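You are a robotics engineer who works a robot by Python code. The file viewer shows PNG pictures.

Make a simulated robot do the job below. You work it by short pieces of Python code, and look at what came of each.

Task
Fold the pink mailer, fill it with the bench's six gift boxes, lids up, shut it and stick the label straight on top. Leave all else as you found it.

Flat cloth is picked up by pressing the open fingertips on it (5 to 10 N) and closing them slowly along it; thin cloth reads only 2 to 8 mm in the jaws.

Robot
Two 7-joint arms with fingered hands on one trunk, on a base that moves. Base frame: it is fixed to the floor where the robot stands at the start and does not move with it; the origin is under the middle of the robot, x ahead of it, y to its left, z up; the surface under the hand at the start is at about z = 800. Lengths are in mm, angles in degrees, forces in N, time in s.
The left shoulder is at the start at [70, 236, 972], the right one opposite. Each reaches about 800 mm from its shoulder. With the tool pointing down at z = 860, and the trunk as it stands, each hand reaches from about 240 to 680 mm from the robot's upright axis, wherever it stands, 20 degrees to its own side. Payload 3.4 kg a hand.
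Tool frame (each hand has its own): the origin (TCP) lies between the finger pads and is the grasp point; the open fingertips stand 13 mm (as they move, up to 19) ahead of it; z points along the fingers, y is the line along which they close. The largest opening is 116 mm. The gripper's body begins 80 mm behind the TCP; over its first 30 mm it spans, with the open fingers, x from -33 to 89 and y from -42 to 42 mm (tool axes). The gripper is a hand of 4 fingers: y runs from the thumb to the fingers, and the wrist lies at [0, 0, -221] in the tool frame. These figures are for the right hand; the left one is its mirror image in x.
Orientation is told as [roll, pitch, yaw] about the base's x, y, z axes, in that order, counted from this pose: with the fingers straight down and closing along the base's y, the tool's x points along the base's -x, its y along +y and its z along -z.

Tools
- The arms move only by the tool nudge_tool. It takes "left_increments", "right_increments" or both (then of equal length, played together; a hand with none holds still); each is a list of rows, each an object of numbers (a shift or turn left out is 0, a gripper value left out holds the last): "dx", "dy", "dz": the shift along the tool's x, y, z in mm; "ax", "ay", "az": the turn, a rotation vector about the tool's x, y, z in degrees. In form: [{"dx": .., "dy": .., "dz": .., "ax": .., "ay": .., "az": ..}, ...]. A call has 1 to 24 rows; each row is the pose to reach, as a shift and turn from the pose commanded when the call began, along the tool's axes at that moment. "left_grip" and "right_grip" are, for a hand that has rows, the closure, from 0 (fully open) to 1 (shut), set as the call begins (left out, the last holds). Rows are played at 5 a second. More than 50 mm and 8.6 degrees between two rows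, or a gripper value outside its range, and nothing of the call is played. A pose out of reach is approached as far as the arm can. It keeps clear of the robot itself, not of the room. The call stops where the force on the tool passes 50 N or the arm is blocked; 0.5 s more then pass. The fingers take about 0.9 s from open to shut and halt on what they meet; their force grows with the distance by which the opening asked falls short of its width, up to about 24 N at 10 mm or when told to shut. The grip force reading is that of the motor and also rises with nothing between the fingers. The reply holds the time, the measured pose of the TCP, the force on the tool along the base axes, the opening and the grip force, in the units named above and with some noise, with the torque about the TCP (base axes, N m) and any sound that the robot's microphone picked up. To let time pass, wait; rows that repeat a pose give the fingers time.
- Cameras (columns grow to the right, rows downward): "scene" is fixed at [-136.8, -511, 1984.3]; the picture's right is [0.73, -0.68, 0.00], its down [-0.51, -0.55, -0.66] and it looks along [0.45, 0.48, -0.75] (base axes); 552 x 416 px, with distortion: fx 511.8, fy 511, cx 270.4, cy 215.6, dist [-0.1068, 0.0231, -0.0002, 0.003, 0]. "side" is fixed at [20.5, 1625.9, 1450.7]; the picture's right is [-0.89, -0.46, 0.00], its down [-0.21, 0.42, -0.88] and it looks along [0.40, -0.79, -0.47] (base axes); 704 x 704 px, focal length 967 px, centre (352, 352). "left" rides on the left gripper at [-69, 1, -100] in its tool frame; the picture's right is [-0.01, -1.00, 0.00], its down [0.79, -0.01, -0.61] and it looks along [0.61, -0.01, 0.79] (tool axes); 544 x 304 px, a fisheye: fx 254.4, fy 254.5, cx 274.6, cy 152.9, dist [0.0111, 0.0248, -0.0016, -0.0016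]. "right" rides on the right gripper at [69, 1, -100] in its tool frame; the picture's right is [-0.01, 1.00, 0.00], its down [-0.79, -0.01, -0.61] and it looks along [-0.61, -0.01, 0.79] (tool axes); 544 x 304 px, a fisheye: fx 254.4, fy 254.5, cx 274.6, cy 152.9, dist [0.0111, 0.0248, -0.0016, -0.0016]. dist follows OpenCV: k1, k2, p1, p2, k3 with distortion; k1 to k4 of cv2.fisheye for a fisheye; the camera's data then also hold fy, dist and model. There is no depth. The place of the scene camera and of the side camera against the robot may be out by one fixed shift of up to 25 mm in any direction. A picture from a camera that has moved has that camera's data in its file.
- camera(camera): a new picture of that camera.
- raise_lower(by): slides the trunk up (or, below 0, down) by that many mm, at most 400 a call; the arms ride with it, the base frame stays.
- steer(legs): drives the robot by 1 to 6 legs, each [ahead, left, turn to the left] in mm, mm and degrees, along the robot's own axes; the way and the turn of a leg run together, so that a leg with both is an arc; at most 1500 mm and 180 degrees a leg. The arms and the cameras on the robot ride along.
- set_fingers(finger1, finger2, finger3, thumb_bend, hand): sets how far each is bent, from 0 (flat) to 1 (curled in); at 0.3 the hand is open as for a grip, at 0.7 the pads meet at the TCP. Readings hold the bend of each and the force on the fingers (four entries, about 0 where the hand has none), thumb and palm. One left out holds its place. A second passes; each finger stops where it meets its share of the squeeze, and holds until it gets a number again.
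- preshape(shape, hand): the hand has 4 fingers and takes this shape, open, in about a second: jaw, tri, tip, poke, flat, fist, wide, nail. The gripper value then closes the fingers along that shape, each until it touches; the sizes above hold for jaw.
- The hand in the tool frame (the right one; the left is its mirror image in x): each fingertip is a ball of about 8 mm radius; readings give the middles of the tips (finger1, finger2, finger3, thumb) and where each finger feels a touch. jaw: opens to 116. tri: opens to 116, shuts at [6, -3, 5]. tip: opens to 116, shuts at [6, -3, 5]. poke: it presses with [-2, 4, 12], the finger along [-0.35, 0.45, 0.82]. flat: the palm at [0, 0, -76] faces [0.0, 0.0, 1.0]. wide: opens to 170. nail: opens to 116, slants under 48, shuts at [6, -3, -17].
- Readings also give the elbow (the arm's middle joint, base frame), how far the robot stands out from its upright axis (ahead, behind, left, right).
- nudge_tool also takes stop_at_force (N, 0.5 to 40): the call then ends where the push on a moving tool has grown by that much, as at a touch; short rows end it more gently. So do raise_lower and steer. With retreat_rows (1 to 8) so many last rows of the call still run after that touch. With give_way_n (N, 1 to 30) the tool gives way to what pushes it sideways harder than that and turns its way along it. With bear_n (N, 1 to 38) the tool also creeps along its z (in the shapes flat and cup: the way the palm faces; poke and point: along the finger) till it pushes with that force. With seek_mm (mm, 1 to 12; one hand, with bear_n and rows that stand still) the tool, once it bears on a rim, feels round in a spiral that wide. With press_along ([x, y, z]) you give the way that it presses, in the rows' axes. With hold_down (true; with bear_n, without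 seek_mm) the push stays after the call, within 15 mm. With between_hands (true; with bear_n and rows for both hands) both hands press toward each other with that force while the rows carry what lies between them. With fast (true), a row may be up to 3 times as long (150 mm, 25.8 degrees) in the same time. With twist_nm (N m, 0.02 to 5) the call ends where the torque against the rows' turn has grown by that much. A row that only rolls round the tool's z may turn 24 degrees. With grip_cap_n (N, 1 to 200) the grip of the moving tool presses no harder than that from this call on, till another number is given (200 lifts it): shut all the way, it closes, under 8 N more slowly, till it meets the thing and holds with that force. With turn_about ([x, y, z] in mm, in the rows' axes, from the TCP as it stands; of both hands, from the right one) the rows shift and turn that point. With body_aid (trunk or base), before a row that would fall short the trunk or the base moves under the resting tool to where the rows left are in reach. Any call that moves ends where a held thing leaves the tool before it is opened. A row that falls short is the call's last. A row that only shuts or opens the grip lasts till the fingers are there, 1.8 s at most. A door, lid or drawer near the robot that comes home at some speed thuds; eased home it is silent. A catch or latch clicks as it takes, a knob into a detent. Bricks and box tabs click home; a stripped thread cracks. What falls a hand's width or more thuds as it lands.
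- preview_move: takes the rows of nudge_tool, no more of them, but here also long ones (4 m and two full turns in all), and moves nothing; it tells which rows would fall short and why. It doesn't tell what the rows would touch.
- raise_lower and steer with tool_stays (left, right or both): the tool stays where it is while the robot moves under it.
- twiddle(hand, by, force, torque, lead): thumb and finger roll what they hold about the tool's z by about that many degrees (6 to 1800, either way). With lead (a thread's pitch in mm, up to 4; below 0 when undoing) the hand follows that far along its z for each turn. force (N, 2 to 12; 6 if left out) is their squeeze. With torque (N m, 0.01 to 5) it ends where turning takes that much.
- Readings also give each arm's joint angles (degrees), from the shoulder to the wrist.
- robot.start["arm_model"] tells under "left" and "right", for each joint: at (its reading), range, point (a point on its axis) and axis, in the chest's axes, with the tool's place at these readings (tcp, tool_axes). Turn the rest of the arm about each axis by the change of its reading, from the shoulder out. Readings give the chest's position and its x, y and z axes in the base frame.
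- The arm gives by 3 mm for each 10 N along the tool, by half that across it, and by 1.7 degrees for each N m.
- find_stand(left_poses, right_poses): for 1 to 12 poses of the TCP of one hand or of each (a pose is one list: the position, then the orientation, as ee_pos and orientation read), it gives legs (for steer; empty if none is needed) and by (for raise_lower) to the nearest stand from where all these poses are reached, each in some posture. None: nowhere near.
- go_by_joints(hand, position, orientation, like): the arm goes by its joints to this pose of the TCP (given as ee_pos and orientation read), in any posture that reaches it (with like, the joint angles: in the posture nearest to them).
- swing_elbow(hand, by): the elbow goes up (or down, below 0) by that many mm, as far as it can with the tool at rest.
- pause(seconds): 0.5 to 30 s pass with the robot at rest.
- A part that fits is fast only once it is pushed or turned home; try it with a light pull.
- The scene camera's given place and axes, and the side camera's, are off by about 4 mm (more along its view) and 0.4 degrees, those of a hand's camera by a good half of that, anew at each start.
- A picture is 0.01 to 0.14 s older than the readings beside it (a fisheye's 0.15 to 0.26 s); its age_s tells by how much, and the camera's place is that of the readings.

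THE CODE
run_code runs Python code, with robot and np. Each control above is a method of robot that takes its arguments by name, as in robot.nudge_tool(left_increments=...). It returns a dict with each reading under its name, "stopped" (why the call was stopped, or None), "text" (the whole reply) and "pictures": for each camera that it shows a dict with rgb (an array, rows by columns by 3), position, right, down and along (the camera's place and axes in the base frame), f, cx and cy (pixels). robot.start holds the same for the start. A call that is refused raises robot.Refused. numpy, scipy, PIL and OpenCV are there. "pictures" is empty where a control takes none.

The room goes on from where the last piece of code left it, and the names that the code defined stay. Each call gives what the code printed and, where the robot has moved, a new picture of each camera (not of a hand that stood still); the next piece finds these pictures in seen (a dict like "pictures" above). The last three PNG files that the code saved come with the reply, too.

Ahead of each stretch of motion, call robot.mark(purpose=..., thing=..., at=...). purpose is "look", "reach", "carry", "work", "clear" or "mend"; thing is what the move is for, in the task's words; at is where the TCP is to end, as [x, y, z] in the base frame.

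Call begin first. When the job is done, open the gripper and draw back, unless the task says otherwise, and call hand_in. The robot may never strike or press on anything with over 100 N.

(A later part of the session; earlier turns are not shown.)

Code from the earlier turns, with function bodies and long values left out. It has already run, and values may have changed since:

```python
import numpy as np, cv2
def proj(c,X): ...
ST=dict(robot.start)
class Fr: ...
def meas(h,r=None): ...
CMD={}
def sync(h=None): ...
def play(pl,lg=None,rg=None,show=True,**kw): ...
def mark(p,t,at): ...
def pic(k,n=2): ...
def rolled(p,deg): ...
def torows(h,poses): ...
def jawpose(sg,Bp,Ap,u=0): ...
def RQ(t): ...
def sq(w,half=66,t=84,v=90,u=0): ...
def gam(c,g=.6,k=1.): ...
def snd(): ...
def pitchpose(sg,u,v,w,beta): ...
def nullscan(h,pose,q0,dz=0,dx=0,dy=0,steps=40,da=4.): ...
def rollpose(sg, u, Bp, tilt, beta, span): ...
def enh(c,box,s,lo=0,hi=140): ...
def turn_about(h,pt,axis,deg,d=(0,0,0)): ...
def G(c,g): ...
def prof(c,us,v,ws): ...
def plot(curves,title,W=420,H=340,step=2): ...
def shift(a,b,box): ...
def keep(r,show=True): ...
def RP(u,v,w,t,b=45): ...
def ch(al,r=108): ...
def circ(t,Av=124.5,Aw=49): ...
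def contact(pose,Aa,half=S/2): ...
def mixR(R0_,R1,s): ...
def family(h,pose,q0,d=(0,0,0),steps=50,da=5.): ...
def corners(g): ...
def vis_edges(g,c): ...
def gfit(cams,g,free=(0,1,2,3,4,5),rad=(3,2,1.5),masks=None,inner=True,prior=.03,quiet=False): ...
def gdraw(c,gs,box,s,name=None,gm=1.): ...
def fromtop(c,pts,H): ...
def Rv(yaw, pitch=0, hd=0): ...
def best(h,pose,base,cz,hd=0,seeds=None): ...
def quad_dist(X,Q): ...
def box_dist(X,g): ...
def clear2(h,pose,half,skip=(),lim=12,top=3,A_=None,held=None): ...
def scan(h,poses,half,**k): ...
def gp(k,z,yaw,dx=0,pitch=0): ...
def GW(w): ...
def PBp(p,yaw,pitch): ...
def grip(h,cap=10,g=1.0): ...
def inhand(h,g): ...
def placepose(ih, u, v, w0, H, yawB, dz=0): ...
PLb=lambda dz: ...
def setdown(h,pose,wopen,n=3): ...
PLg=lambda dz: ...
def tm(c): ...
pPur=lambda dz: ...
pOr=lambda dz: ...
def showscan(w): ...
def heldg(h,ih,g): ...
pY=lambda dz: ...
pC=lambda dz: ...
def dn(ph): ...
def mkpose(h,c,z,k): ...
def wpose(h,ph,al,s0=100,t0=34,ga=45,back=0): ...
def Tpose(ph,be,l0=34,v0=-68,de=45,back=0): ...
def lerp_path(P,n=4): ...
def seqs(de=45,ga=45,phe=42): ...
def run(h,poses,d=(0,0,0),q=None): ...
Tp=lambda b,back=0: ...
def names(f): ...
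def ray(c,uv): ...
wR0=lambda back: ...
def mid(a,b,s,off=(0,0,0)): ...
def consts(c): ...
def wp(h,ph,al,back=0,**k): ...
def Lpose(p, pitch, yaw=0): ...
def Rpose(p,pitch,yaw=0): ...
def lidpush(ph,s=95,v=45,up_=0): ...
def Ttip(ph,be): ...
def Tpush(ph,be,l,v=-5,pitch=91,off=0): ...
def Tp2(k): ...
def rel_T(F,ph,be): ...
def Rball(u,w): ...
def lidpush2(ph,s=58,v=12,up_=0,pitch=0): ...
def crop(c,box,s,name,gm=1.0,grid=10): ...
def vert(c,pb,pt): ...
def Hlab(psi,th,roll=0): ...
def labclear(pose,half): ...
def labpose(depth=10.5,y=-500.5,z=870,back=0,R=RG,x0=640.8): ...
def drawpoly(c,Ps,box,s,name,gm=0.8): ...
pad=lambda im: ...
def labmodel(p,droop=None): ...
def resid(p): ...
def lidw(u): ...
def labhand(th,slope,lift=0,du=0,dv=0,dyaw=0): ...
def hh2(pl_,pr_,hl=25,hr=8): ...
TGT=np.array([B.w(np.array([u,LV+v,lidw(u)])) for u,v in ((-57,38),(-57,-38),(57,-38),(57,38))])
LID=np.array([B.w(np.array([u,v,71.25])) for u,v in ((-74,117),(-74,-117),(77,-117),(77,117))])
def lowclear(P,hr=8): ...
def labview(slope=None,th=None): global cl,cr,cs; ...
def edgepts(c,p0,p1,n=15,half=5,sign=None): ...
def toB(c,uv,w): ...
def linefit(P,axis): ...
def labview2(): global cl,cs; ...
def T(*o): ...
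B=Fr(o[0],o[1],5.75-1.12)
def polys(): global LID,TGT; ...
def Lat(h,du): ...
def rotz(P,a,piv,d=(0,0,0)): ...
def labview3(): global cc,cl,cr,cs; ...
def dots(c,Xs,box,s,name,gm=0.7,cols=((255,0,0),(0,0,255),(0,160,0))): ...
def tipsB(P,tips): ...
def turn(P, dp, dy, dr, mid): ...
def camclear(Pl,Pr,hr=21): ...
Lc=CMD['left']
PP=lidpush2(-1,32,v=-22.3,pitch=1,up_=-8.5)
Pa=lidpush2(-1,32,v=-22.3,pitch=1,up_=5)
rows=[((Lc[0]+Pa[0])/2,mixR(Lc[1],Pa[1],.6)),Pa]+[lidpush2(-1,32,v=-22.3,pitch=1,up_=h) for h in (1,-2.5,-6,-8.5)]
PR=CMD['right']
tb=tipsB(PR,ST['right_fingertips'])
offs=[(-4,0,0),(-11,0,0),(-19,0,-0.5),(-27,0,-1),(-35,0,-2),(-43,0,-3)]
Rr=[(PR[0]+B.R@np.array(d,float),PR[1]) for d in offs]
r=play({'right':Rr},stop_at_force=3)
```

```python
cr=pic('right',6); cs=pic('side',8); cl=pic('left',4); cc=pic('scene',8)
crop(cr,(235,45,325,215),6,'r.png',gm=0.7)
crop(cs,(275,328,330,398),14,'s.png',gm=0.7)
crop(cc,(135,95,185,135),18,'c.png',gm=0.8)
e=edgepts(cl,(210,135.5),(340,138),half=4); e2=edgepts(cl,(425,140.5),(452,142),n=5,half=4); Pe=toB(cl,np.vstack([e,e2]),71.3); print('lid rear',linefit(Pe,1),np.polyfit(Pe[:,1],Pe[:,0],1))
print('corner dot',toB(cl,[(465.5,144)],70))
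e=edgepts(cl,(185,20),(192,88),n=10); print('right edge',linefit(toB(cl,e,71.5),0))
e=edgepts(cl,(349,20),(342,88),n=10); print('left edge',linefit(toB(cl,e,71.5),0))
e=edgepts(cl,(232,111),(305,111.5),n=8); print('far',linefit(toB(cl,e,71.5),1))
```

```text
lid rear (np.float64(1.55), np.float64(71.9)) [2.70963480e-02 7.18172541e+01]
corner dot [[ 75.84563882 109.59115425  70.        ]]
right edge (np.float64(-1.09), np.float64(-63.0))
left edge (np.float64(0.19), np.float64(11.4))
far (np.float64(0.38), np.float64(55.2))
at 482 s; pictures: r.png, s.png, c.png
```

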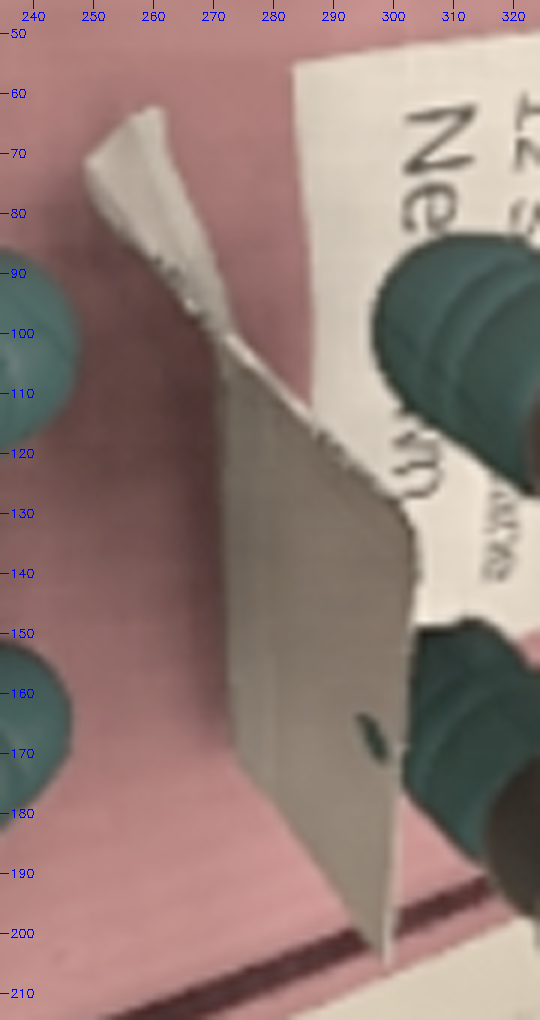

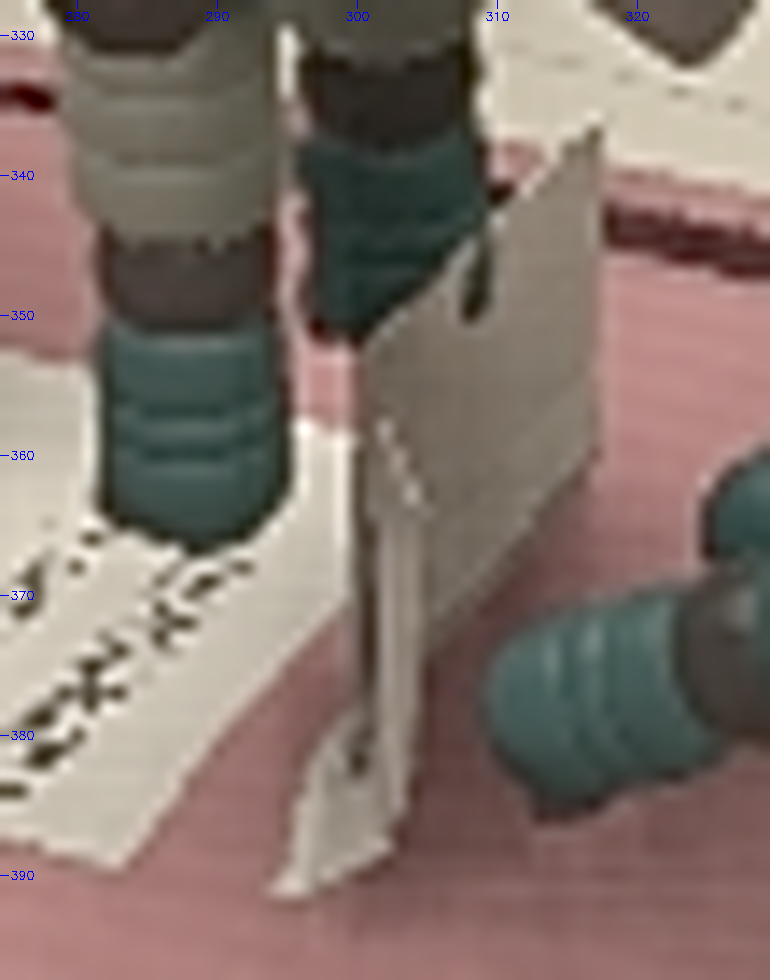

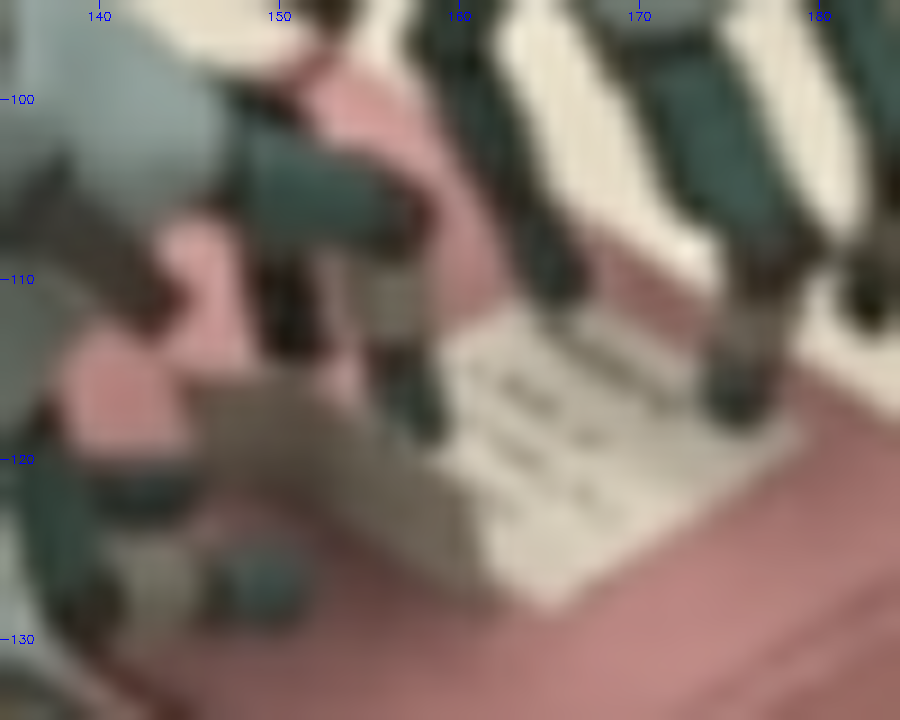

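```python
Bold2=B
o=Bold2.w(np.array([-3.5,-2,0.])); B=Fr(o[0],o[1],Bold2.yaw-1.45); B.o[2]=800; polys()
pts={}
for n_,o_ in dict(flatL=[(cr,(283.5,55.5)),(cs,(283,389.5))],A=[(cr,(261.5,62.5)),(cs,(294,391))],Bp=[(cr,(249,71.5)),(cs,(302.5,388))],NL=[(cr,(272,101)),(cs,(304.5,364))],D=[(cr,(303,131)),(cs,(300.5,352))],NR=[(cr,(299,204)),(cs,(317,336.5))],E=[(cr,(274,171)),(cs,(317,360))],spot=[(cr,(296.5,167.5)),(cs,(308.5,348))]).items():
    X=T(*o_); pts[n_]=X; print(n_,B.l(X).round(1),[ (proj(c,X[None])[0]-p).round(1) for c,p in o_])
print('base on lid, right cam',toB(cr,[(283.5,55.5),(286,90),(287,110),(261.5,62.5),(268,85),(272,100),(271,110),(272,135),(274,171)],70.3).round(1))
print('base on lid, side',toB(cs,[(283,389.5),(290,380),(299,371),(294,391),(296,384),(300,378),(305,374),(311,366),(317,360)],70.3).round(1))
print('far corners',toB(cs,[(232,377.5)],71.3).round(1),toB(cr,[(373,46)],71.3).round(1))
print(tipsB(meas('right'),ST['right_fingertips']).round(1), tipsB(meas('left'),ST['left_fingertips']).round(1))
```

```text
flatL [-9.6 14.4 68.3] [array([ 0.9, -0.1]), array([0.3, 0.2])]
A [-23.   12.4  68.6] [array([ 0.8, -0.2]), array([0.3, 0.1])]
Bp [-33.   10.7  74.2] [array([ 0.1, -0. ]), array([-0., -0.])]
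NL [-35.7   8.2 105.1] [array([ 1.6, -0.5]), array([0.5, 0.2])]
D [-23.3  -6.7 110.5] [array([ 1.9, -0.2]), array([0.6, 0.4])]
NR [-15.2 -67.5 101.1] [array([ 1.3, -0.6]), array([0.7, 0.1])]
E [-17.5 -61.6  72.1] [array([ 1. , -0.6]), array([0.6, 0. ])]
spot [-18.7 -36.7 100.6] [array([ 1.5, -0.4]), array([0.6, 0.3])]
base on lid, right cam [[-11.3  15.   70.3]
 [ -9.4  -5.7  70.3]
 [ -8.4 -19.   70.3]
 [-24.3  12.9  70.3]
 [-20.8  -0.4  70.3]
 [-18.4 -10.1  70.3]
 [-19.1 -16.3  70.3]
 [-18.6 -33.7  70.3]
 [-17.3 -63.6  70.3]]
base on lid, side [[-10.7  17.1  70.3]
 [ -7.8  -6.2  70.3]
 [ -7.7 -30.3  70.3]
 [-23.9  15.   70.3]
 [-18.6  -0.6  70.3]
 [-16.5 -15.4  70.3]
 [-17.6 -26.6  70.3]
 [-15.3 -47.5  70.3]
 [-15.3 -64.3  70.3]]
far corners [[57.  18.2 71.3]] [[57.8 16.  71.3]]
[[-13.2   1.9 102.3]
 [-14.2 -35.2 101.6]
 [-49.5 -35.1  82.9]
 [-47.8   1.5  85.1]] [[ 50.8 -47.6  80.1]
 [ 89.8 -44.4  80.1]
 [ 87.1   6.   80.6]
 [ 51.4   4.9  81.2]]
at 482 s; pictures: none, as the robot has not moved
```

```python
print(B.l(CMD['left'][0]).round(1),B.l(meas('left')[0]).round(1))
Lm=meas('left'); Lc=(Lm[0],CMD['left'][1])
rows=[(Lc[0]-[0,0,d],Lc[1]) for d in (3,6,8.5,10)]
mark('mend','label',Lm[0]-[0,0,1])
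r=play({'left':rows})
print(ST['left_finger forces'],ST['right_finger forces'],B.l(meas('left')[0]).round(1),r.get('heard'))
c0=pic('side',4)
if 12<ST['left_force'][2]<32:
    PR=CMD['right']
    Rr=[(PR[0]+B.R@np.array(d,float),PR[1]) for d in [(-3,0,0),(-6,0,0),(-9,0,-0.5),(-13,0,-0.7),(-18,0,-1),(-25,0,-1.5),(-33,0,-2.5)]]
    mark('mend','label',Rr[-1][0])
    r=play({'right':Rr},stop_at_force=9)
    print(ST['right_finger forces'],r.get('right_touch'),ST['left_finger forces'],r.get('heard'))
labview3()
```

```text
[ 69.7 -20.   83.3] [ 69.6 -19.7  85.2]
t=483.9 stop=None
  l pos [617.4, 762.8, 882.9] ori [-0.2, 0.5, -175.6] F [0.3, 3.2, 17.4] w 32.4 gf 3.9
  r pos [514.2, 761.0, 896.7] ori [28.0, -0.2, -86.5] F [1.8, 0.3, -0.9] w 22.8 gf 0.5
[3.9, 0.0, 0.1, 0.0, 12.4, 0.1] [0.1, 1.1, 0.1, 0.1, 0.1, 0.0] [ 67.9 -19.9  82.9] None
t=485.7 stop=stopped in row 6 (right hand): the force on the tool changed by as much as was asked; the commanded pose now lies on the row's line, as far along as the tool got
  l pos [615.8, 762.6, 883.9] ori [-0.5, -0.1, -175.6] F [-1.8, 0.6, 4.9] w 32.6 gf 0.7
  r pos [502.4, 760.6, 895.5] ori [28.0, -0.2, -86.5] F [1.3, 0.4, 0.4] w 20.9 gf 0.5
  >> stopped in row 6 (right hand): the force on the tool changed by as much as was asked; the commanded pose now lies on the row's line, as far along as the tool got
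[0.3, 1.2, 0.0, 0.0, 0.1, 0.1] [[13.9, 14.4, 2.4], [-18.1, 20.7, 1.9], None, None] [2.8, 0.0, 0.0, 0.0, 1.3, 0.0] None
at 486 s; pictures: scene, right, side, l.png, r.png, s.png
```

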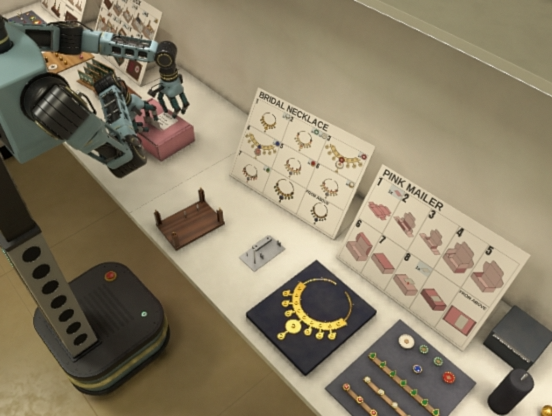

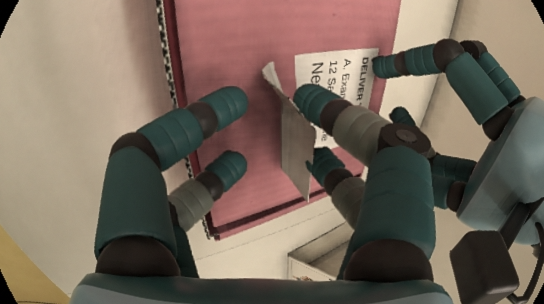

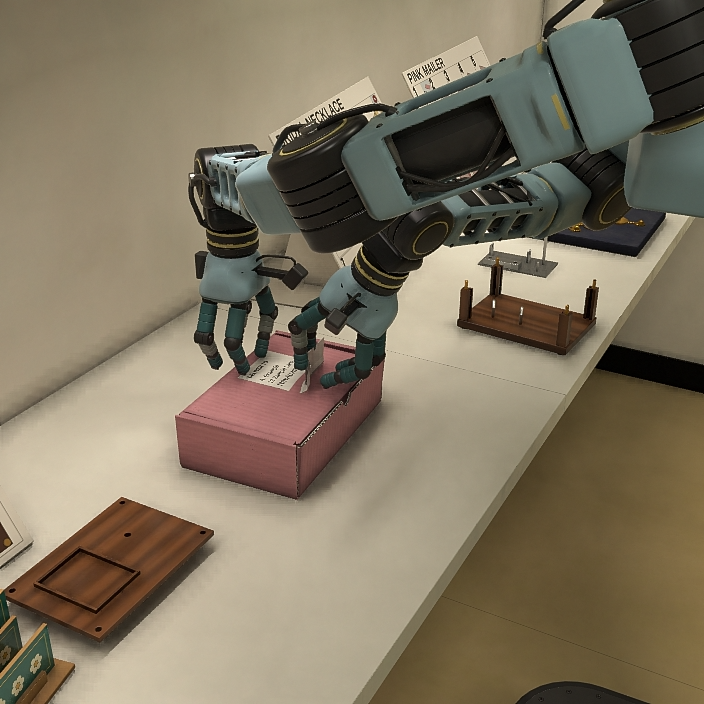

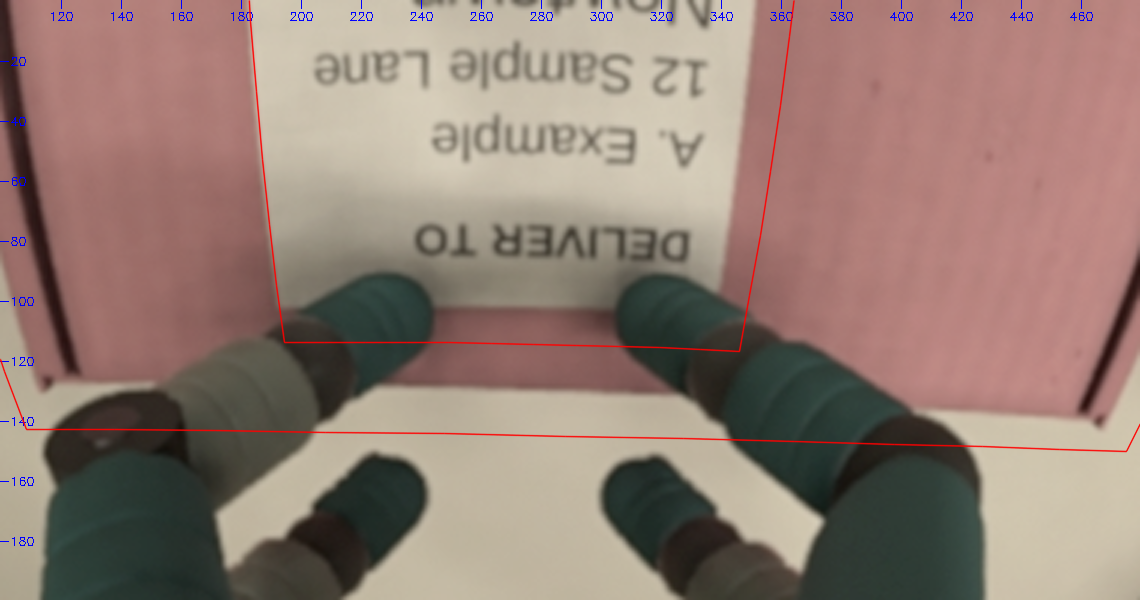

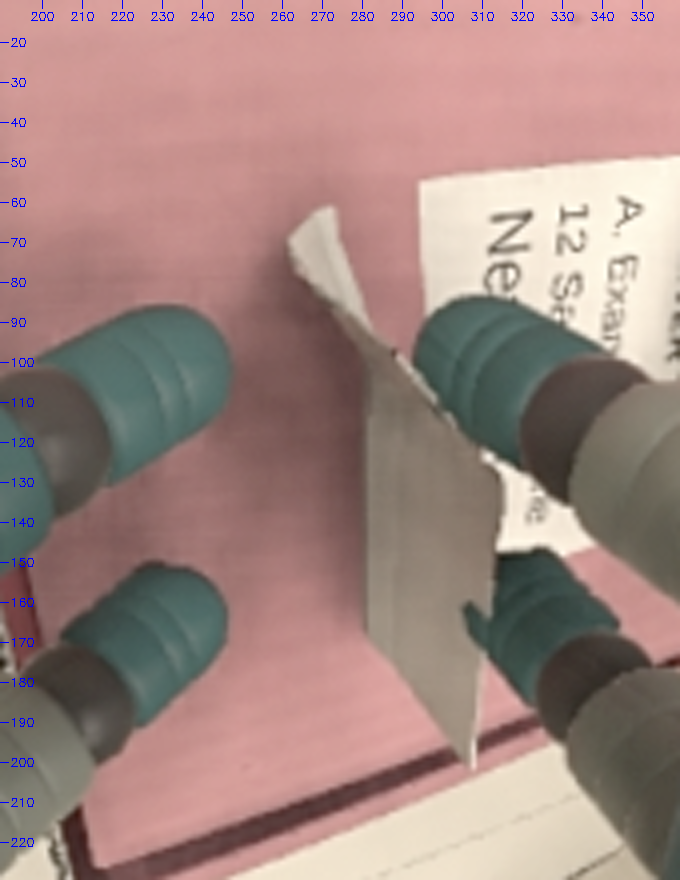

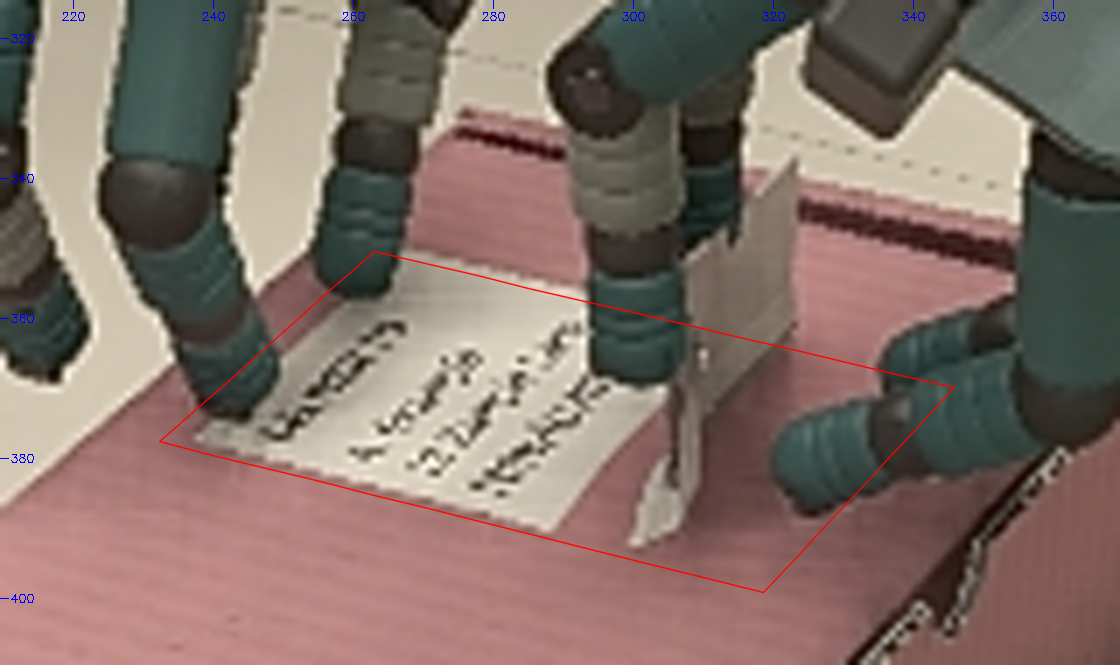

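```python
e=edgepts(cl,(232,128),(322,131),half=4); e2=edgepts(cl,(420,136),(452,138),n=5,half=4); e3=edgepts(cl,(130,126.5),(148,127),n=4,half=4)
Pe=toB(cl,np.vstack([e3,e,e2]),70.5); a_=np.polyfit(Pe[:,1],Pe[:,0],1); print('lid rear',a_,np.degrees(np.arctan(a_[0])))
cd=toB(cl,[(466,140.5),(115,127.5)],70); print('corner dots',cd.round(1))
Bold3=B; du=a_[1]-75.3; dv=cd[:,1].mean()
o=Bold3.w(np.array([du,dv,0.])); B=Fr(o[0],o[1],Bold3.yaw-np.degrees(np.arctan(a_[0]))); B.o[2]=800; polys(); print(B.o,B.yaw)
e=edgepts(cl,(183,20),(190,88),n=10); print('right edge',linefit(toB(cl,e,70.5),0))
e=edgepts(cl,(348,20),(340,92),n=10); print('left edge',linefit(toB(cl,e,70.5),0))
e=edgepts(cl,(247,102.5),(302,103),n=8); print('far',linefit(toB(cl,e,70.5),1))
for n_,o_ in dict(A=[(cr,(272.5,61)),(cs,(299.5,392.5))],NR=[(cr,(307.5,201)),(cs,(323,337))],E=[(cr,(281.5,167)),(cs,(323,361))],NL=[(cr,(288,97)),(cs,(310,365))]).items():
    X=T(*o_); print(n_,B.l(X).round(1))
print(tipsB(meas('right'),ST['right_fingertips']).round(1),ST['right_bend'], tipsB(meas('left'),ST['left_fingertips']).round(1))
print((B.R.T@meas('right')[1]).round(3))
print('front wall',toB(cs,[(297.5,445),(382,355)],70).round(1), toB(cs,[(298,497),(381,402)],0).round(1))
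drawpoly(cs,[LID],(160,300,400,510),4,'s.png')
```

```text
lid rear [1.50242399e-02 6.62200683e+01] 0.860760775051314
corner dots [[  68.7  105.4   70. ]
 [  65.4 -108.9   70. ]]
[539.53127539 776.62799667 800.        ] 2.319239224948686
right edge (np.float64(0.49), np.float64(-56.3))
left edge (np.float64(1.66), np.float64(14.7))
far (np.float64(-1.46), np.float64(60.1))
A [-21.4  14.7  68.8]
NR [-15.9 -59.7 105.5]
E [-17.9 -54.3  75.9]
NL [-34.2  11.4 106.6]
[[-19.7   4.6 100.2]
 [-10.9 -33.2 103.2]
 [-53.1 -33.3  82.6]
 [-52.    3.4  84.8]] [0.63, 0.57, 0.63, 0.62] [[ 57.8 -39.2  80.3]
 [ 94.8 -40.   79.8]
 [ 93.5   8.1  81. ]
 [ 56.7   6.2  80.2]]
[[-0.021  0.883  0.469]
 [ 1.     0.02   0.007]
 [-0.003  0.469 -0.883]]
front wall [[ -71.4  115.    70. ]
 [ -72.4 -109.2   70. ]] [[ -68.9  112.8    0. ]
 [ -71.1 -112.1    0. ]]
at 486 s; pictures: s.png
```

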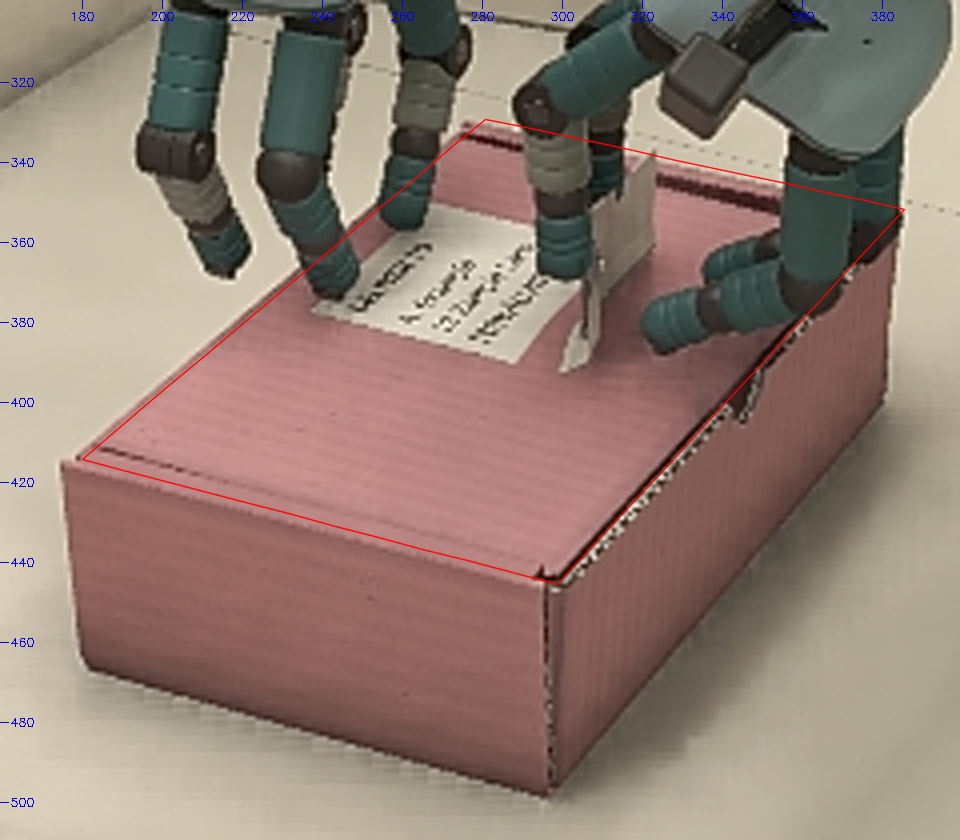

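```python
o=B.w(np.array([3.5,1,0.])); B=Fr(o[0],o[1],B.yaw-0.2); B.o[2]=800; polys()
sync('right'); PR=CMD['right']; Lc=CMD['left']; Lm=meas('left')
print(B.l(Lc[0]).round(1),B.l(Lm[0]).round(1))
Rr=[(PR[0]+B.R@np.array(d,float),PR[1]) for d in [(2.5,0,0.5),(6,0,2),(8,-2,6),(8,-6,12),(7,-11,18),(6,-15,22)]]
Lr=[(Lc[0],Lc[1]),(Lc[0]+[0,0,1],Lc[1])]+[(Lm[0]+B.R@np.array(d,float),Lc[1]) for d in [(0,0,5),(3,1,12),(7,3,19),(11,6,26)]]
for a_,b_ in zip(Lr,Rr): print(camclear(a_,b_,27))
mark('mend','label',Rr[-1][0])
r=play({'left':Lr,'right':Rr},stop_at_force=3)
print(ST['right_finger forces'],r.get('right_touch'),ST['right_fingertips'],ST['left_finger forces'],r.get('heard'))
labview3()
```

```text
[ 75.5 -17.5  75.2] [ 72.2 -17.9  83.9]
(np.float64(11.3), 'f2_8')
(np.float64(8.9), 'f2_8')
(np.float64(13.6), 'f2_9')
(np.float64(16.5), 'f1_9')
(np.float64(19.7), 'f1_8')
(np.float64(25.2), 'f1_8')
t=486.4 stop=stopped in row 2 (right hand): the held thing left the tool; the commanded pose is now the measured one
  l pos [616.7, 761.9, 884.9] ori [-0.5, 0.0, -175.6] F [0.1, 1.1, 1.0] w 32.8 gf 0.4
  r pos [501.1, 760.5, 895.3] ori [28.0, -0.2, -86.5] F [2.0, -0.2, -0.3] w 23.1 gf 0.6
  >> stopped in row 2 (right hand): the held thing left the tool; the commanded pose is now the measured one
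[0.0, 1.7, 0.0, 0.1, 0.1, 0.1] [None, [-19.1, 18.7, 0.3], None, None] [[19.6, 21.2, 5.3], [-19.0, 23.6, 5.1], [-18.4, -20.0, 4.0], [18.2, -17.3, 2.9]] [1.3, 0.0, 0.0, 0.1, 0.0, 0.1] None
at 486 s; pictures: scene, side, l.png, r.png, s.png
```

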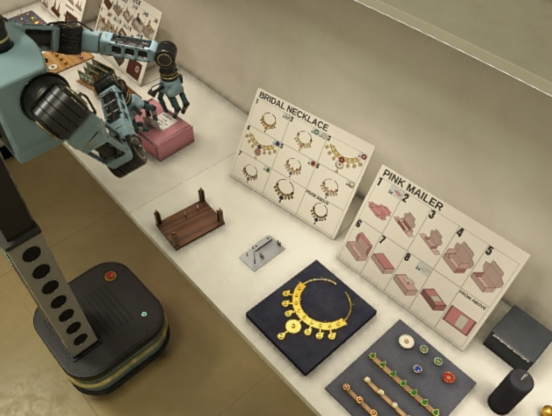

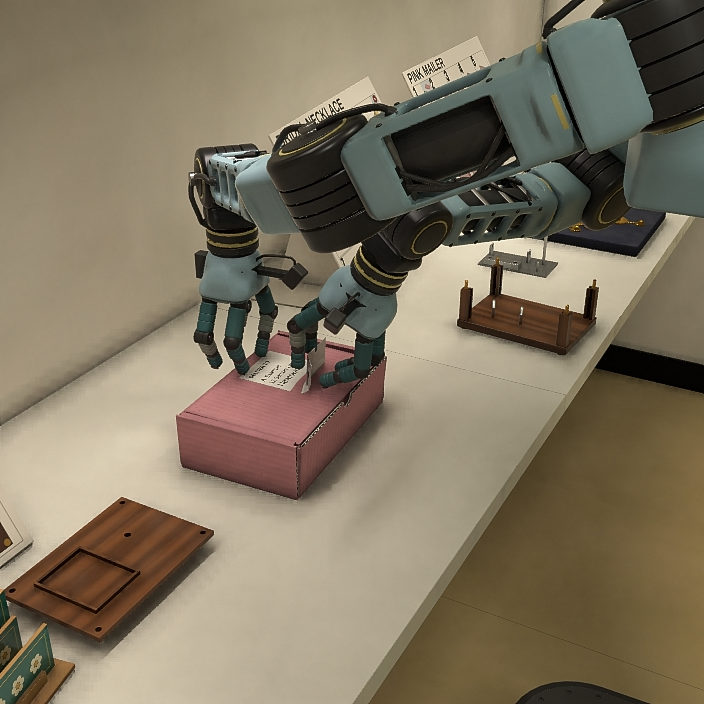

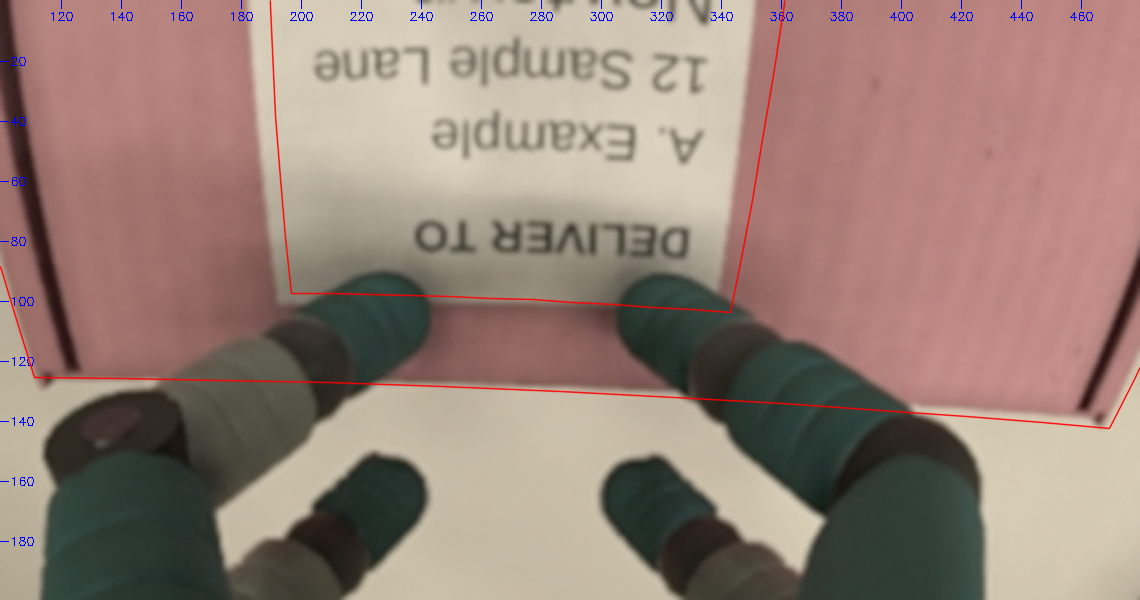

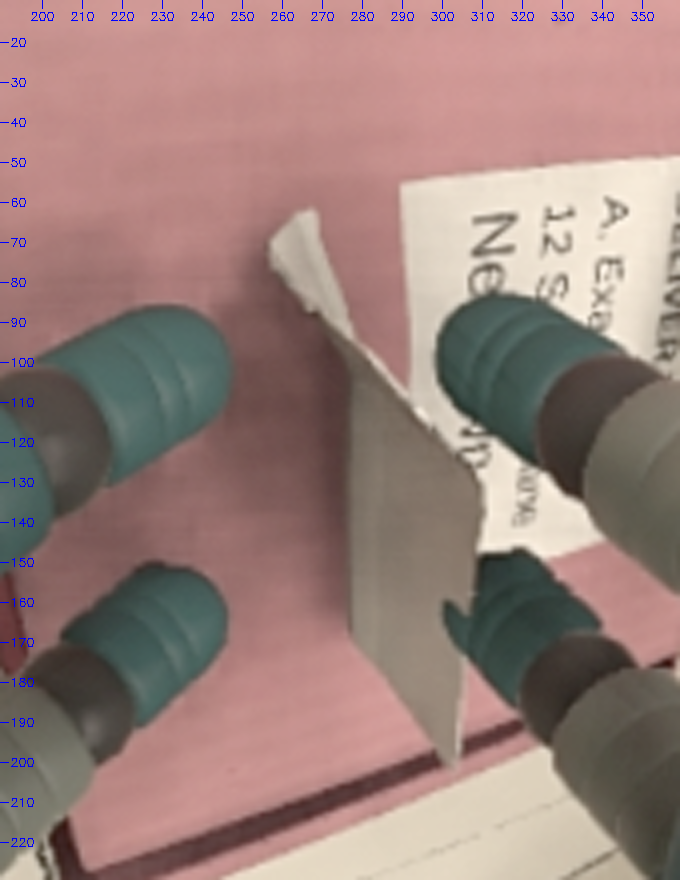

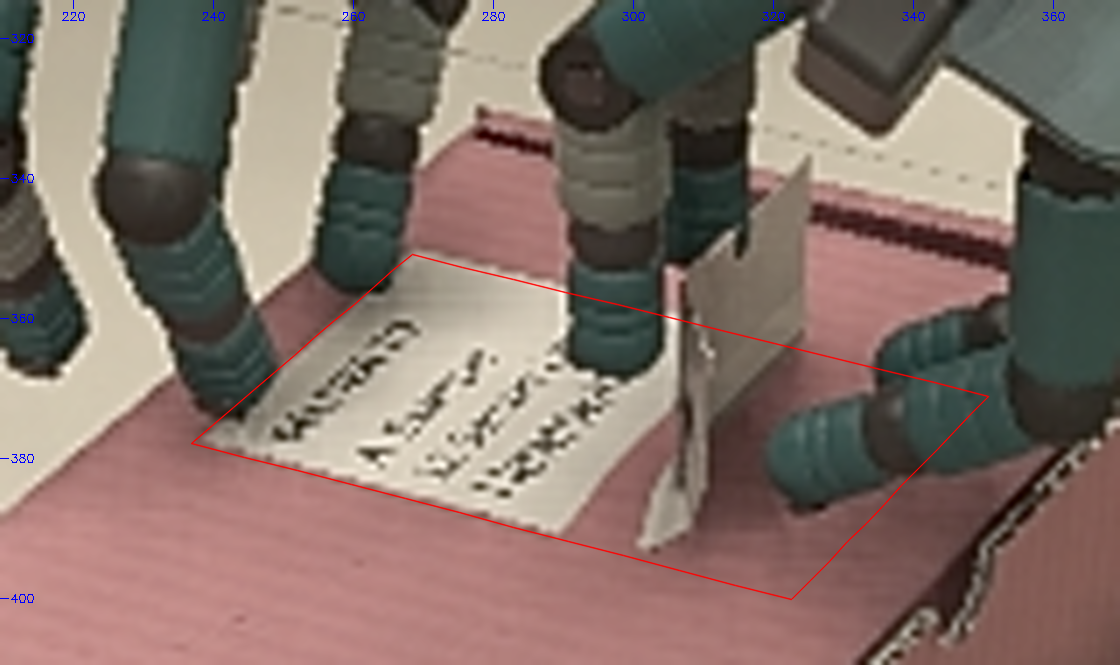

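```python
sync(); Lc=CMD['left']; PR=meas('right')
Lr=[(Lc[0]+B.R@np.array(d,float),Lc[1]) for d in [(0.5,0,4),(4,2,14),(9,12,30),(12,36,50),(10,70,68),(5,98,78),(3,110,80)]]
print([camclear(a_,PR,25)[0] for a_ in Lr])
tx=robot.preview_move(left_increments=torows('left',Lr))['text']; print(tx[:120])
if tx.startswith('every row'):
    mark('clear','label',Lr[-1][0])
    r=play({'left':Lr})
    mark('mend','label',PR[0])
    r=robot.set_fingers(finger1=0.53,finger2=0.53,hand='right'); keep(r)
    print(r['right_fingertips'],r['right_bend'],r['right_finger forces'],r.get('right_touch'),r.get('heard'))
    labview3()
```

```text
[np.float64(27.5), np.float64(37.7), np.float64(54.0), np.float64(69.1), np.float64(81.4), np.float64(94.3), np.float64(100.8)]
every row is in reach
left fingertips at the last pose, as now bent (base frame): [[598.0, 850.0, 960.0], [636.0, 851.0,
t=488.3 stop=None
  l pos [612.9, 872.7, 962.5] ori [-0.4, 0.2, -175.6] F [0.7, 0.0, -0.1] w 35.1 gf 0.0
  r pos [500.9, 760.1, 894.8] ori [28.0, -0.2, -86.5] F [0.0, -0.6, -0.6] w 26.1 gf 0.1
t=489.4 stop=None
  l pos [612.9, 872.9, 962.3] ori [-0.5, 0.1, -175.6] F [-0.1, 0.1, 0.3] w 35.1 gf 0.1
  r pos [501.8, 760.2, 895.4] ori [28.0, -0.2, -86.6] F [0.7, -0.7, 0.2] w 36.6 gf 0.1
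[[19.4, 31.2, 5.5], [-19.7, 31.5, 4.8], [-19.2, -19.8, 4.5], [18.0, -20.1, 4.7]] [0.53, 0.54, 0.62, 0.62] [0.0, 0.1, 0.1, 0.0, 0.0, 0.1] None None
at 489 s; pictures: scene, right, left, side, l.png, r.png, s.png
```

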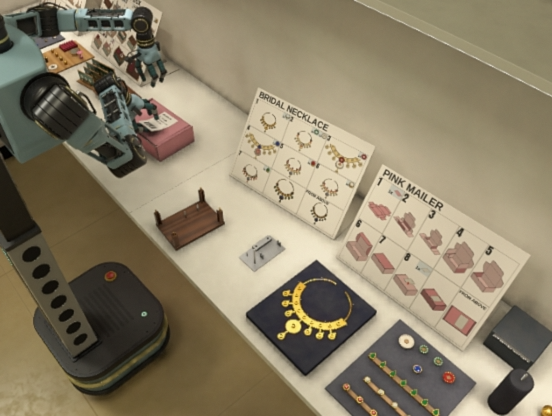

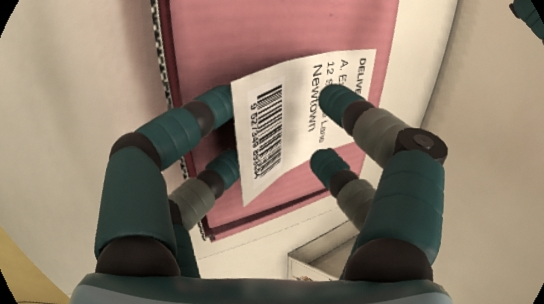

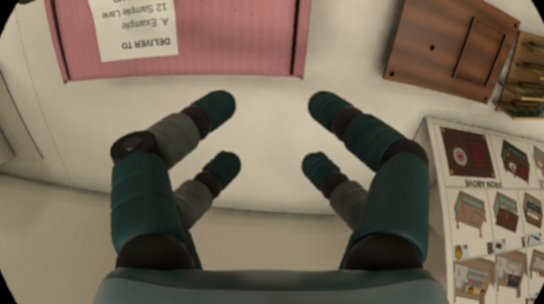

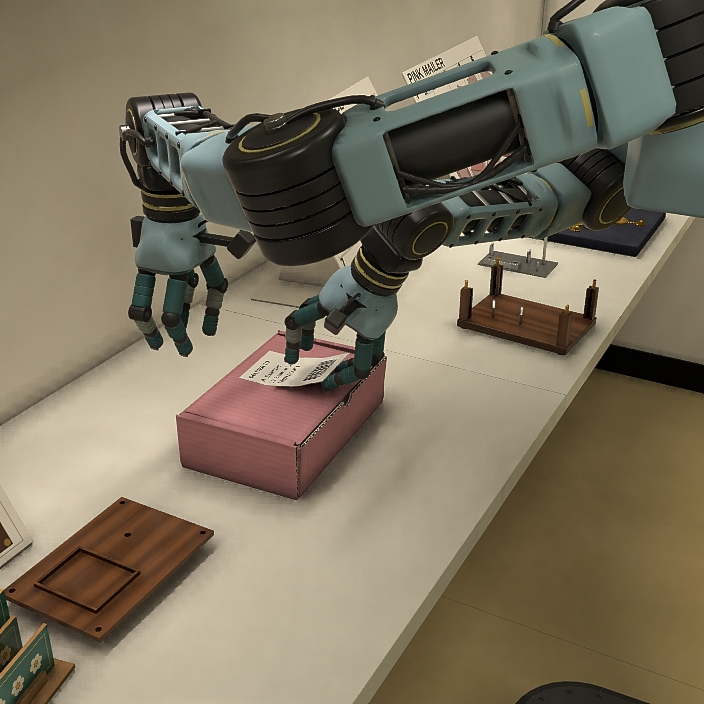

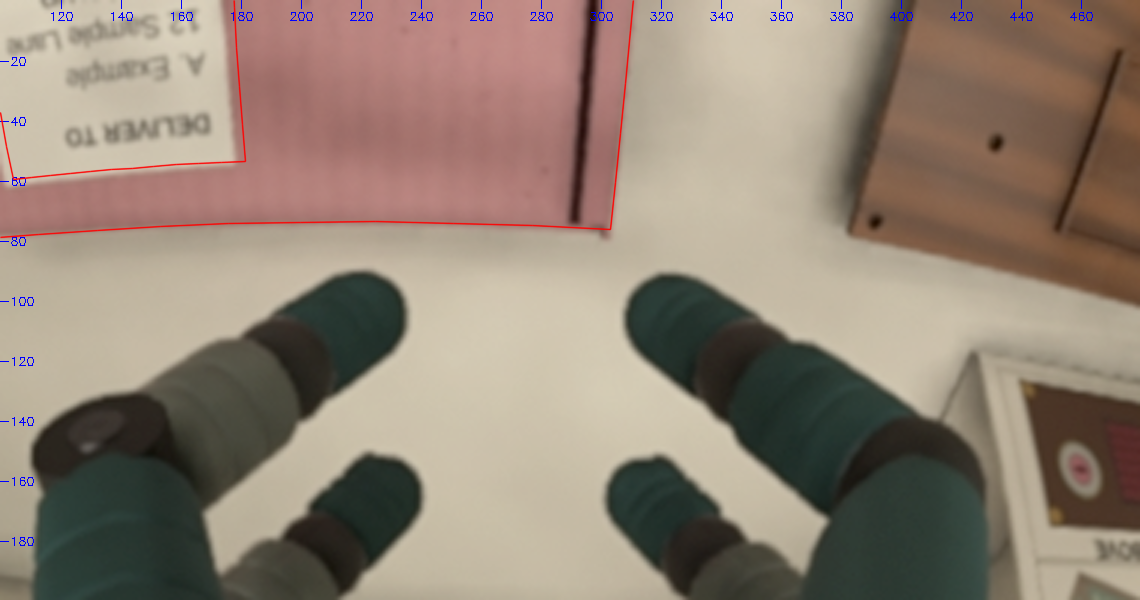

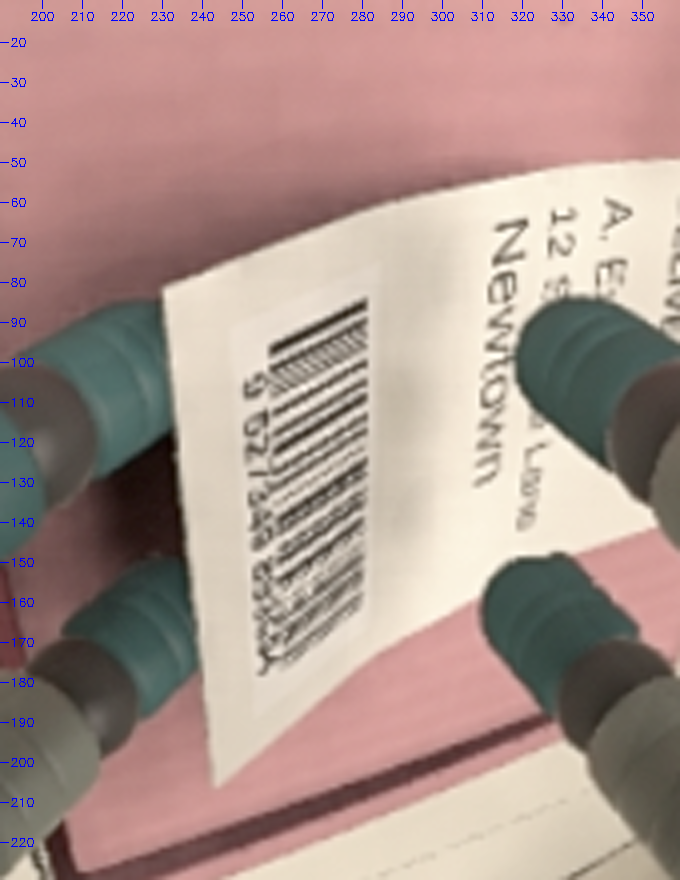

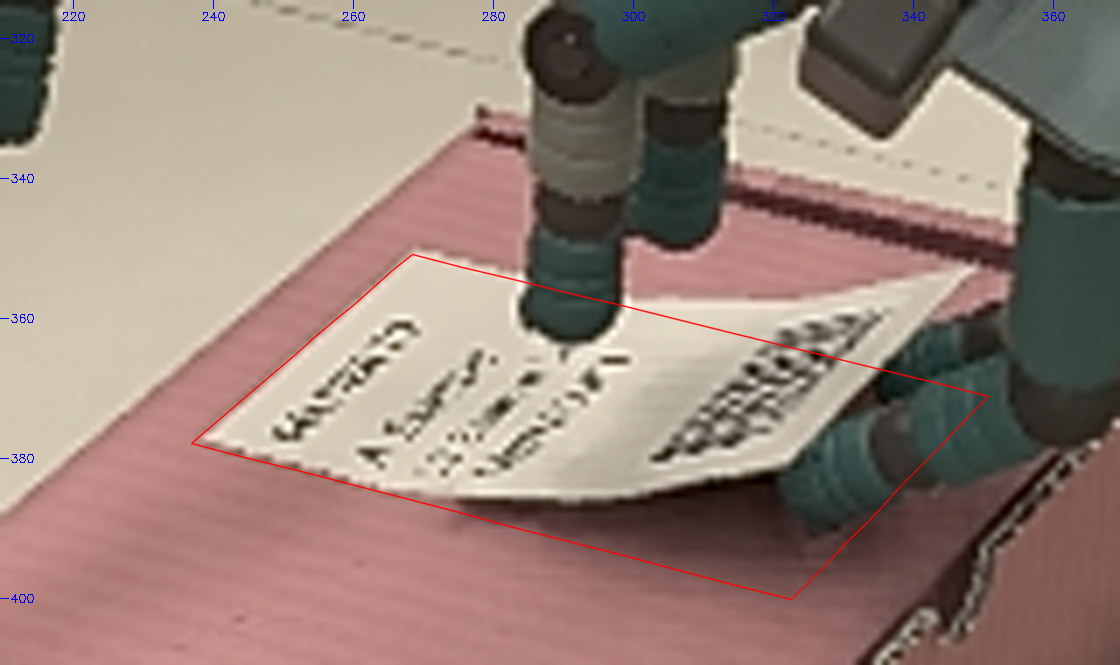

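```python
sync('right'); PR=CMD['right']
print(tipsB(PR,ST['right_fingertips']).round(1))
Rr=[(PR[0]+B.R@np.array(d,float),PR[1]) for d in [(-2,0,0),(-7,0,-0.5),(-13,0,-0.5),(-19,0,0.5),(-23,0,2.5),(-25,0,5)]]
mark('clear','label',Rr[-1][0])
r=play({'right':Rr})
print(ST['right_finger forces'],r.get('right_touch'),r.get('heard'))
def labview4():
    global cs,cr,cl,cc
    cs=pic('side',3); cr=pic('right',3); cl=pic('left',3); cc=pic('scene',3)
    drawpoly(cr,[TGT],(150,0,440,230),3,'r.png')
    drawpoly(cs,[TGT],(220,315,395,420),6,'s.png')
labview4()
```

```text
[[-12.1   4.1 105.1]
 [-11.3 -35.  106. ]
 [-56.7 -35.6  82.2]
 [-57.7   1.6  81.8]]
t=491.2 stop=None
  l pos [612.9, 872.8, 962.3] ori [-0.5, 0.1, -175.6] F [-0.1, -0.2, -0.7] w 35.1 gf 0.1
  r pos [476.3, 758.1, 899.5] ori [28.0, -0.2, -86.5] F [0.0, 0.1, 0.0] w 36.7 gf 0.0
[0.1, 0.0, 0.0, 0.1, 0.0, 0.0] None None
at 491 s; pictures: scene, right, side, r.png, s.png
```

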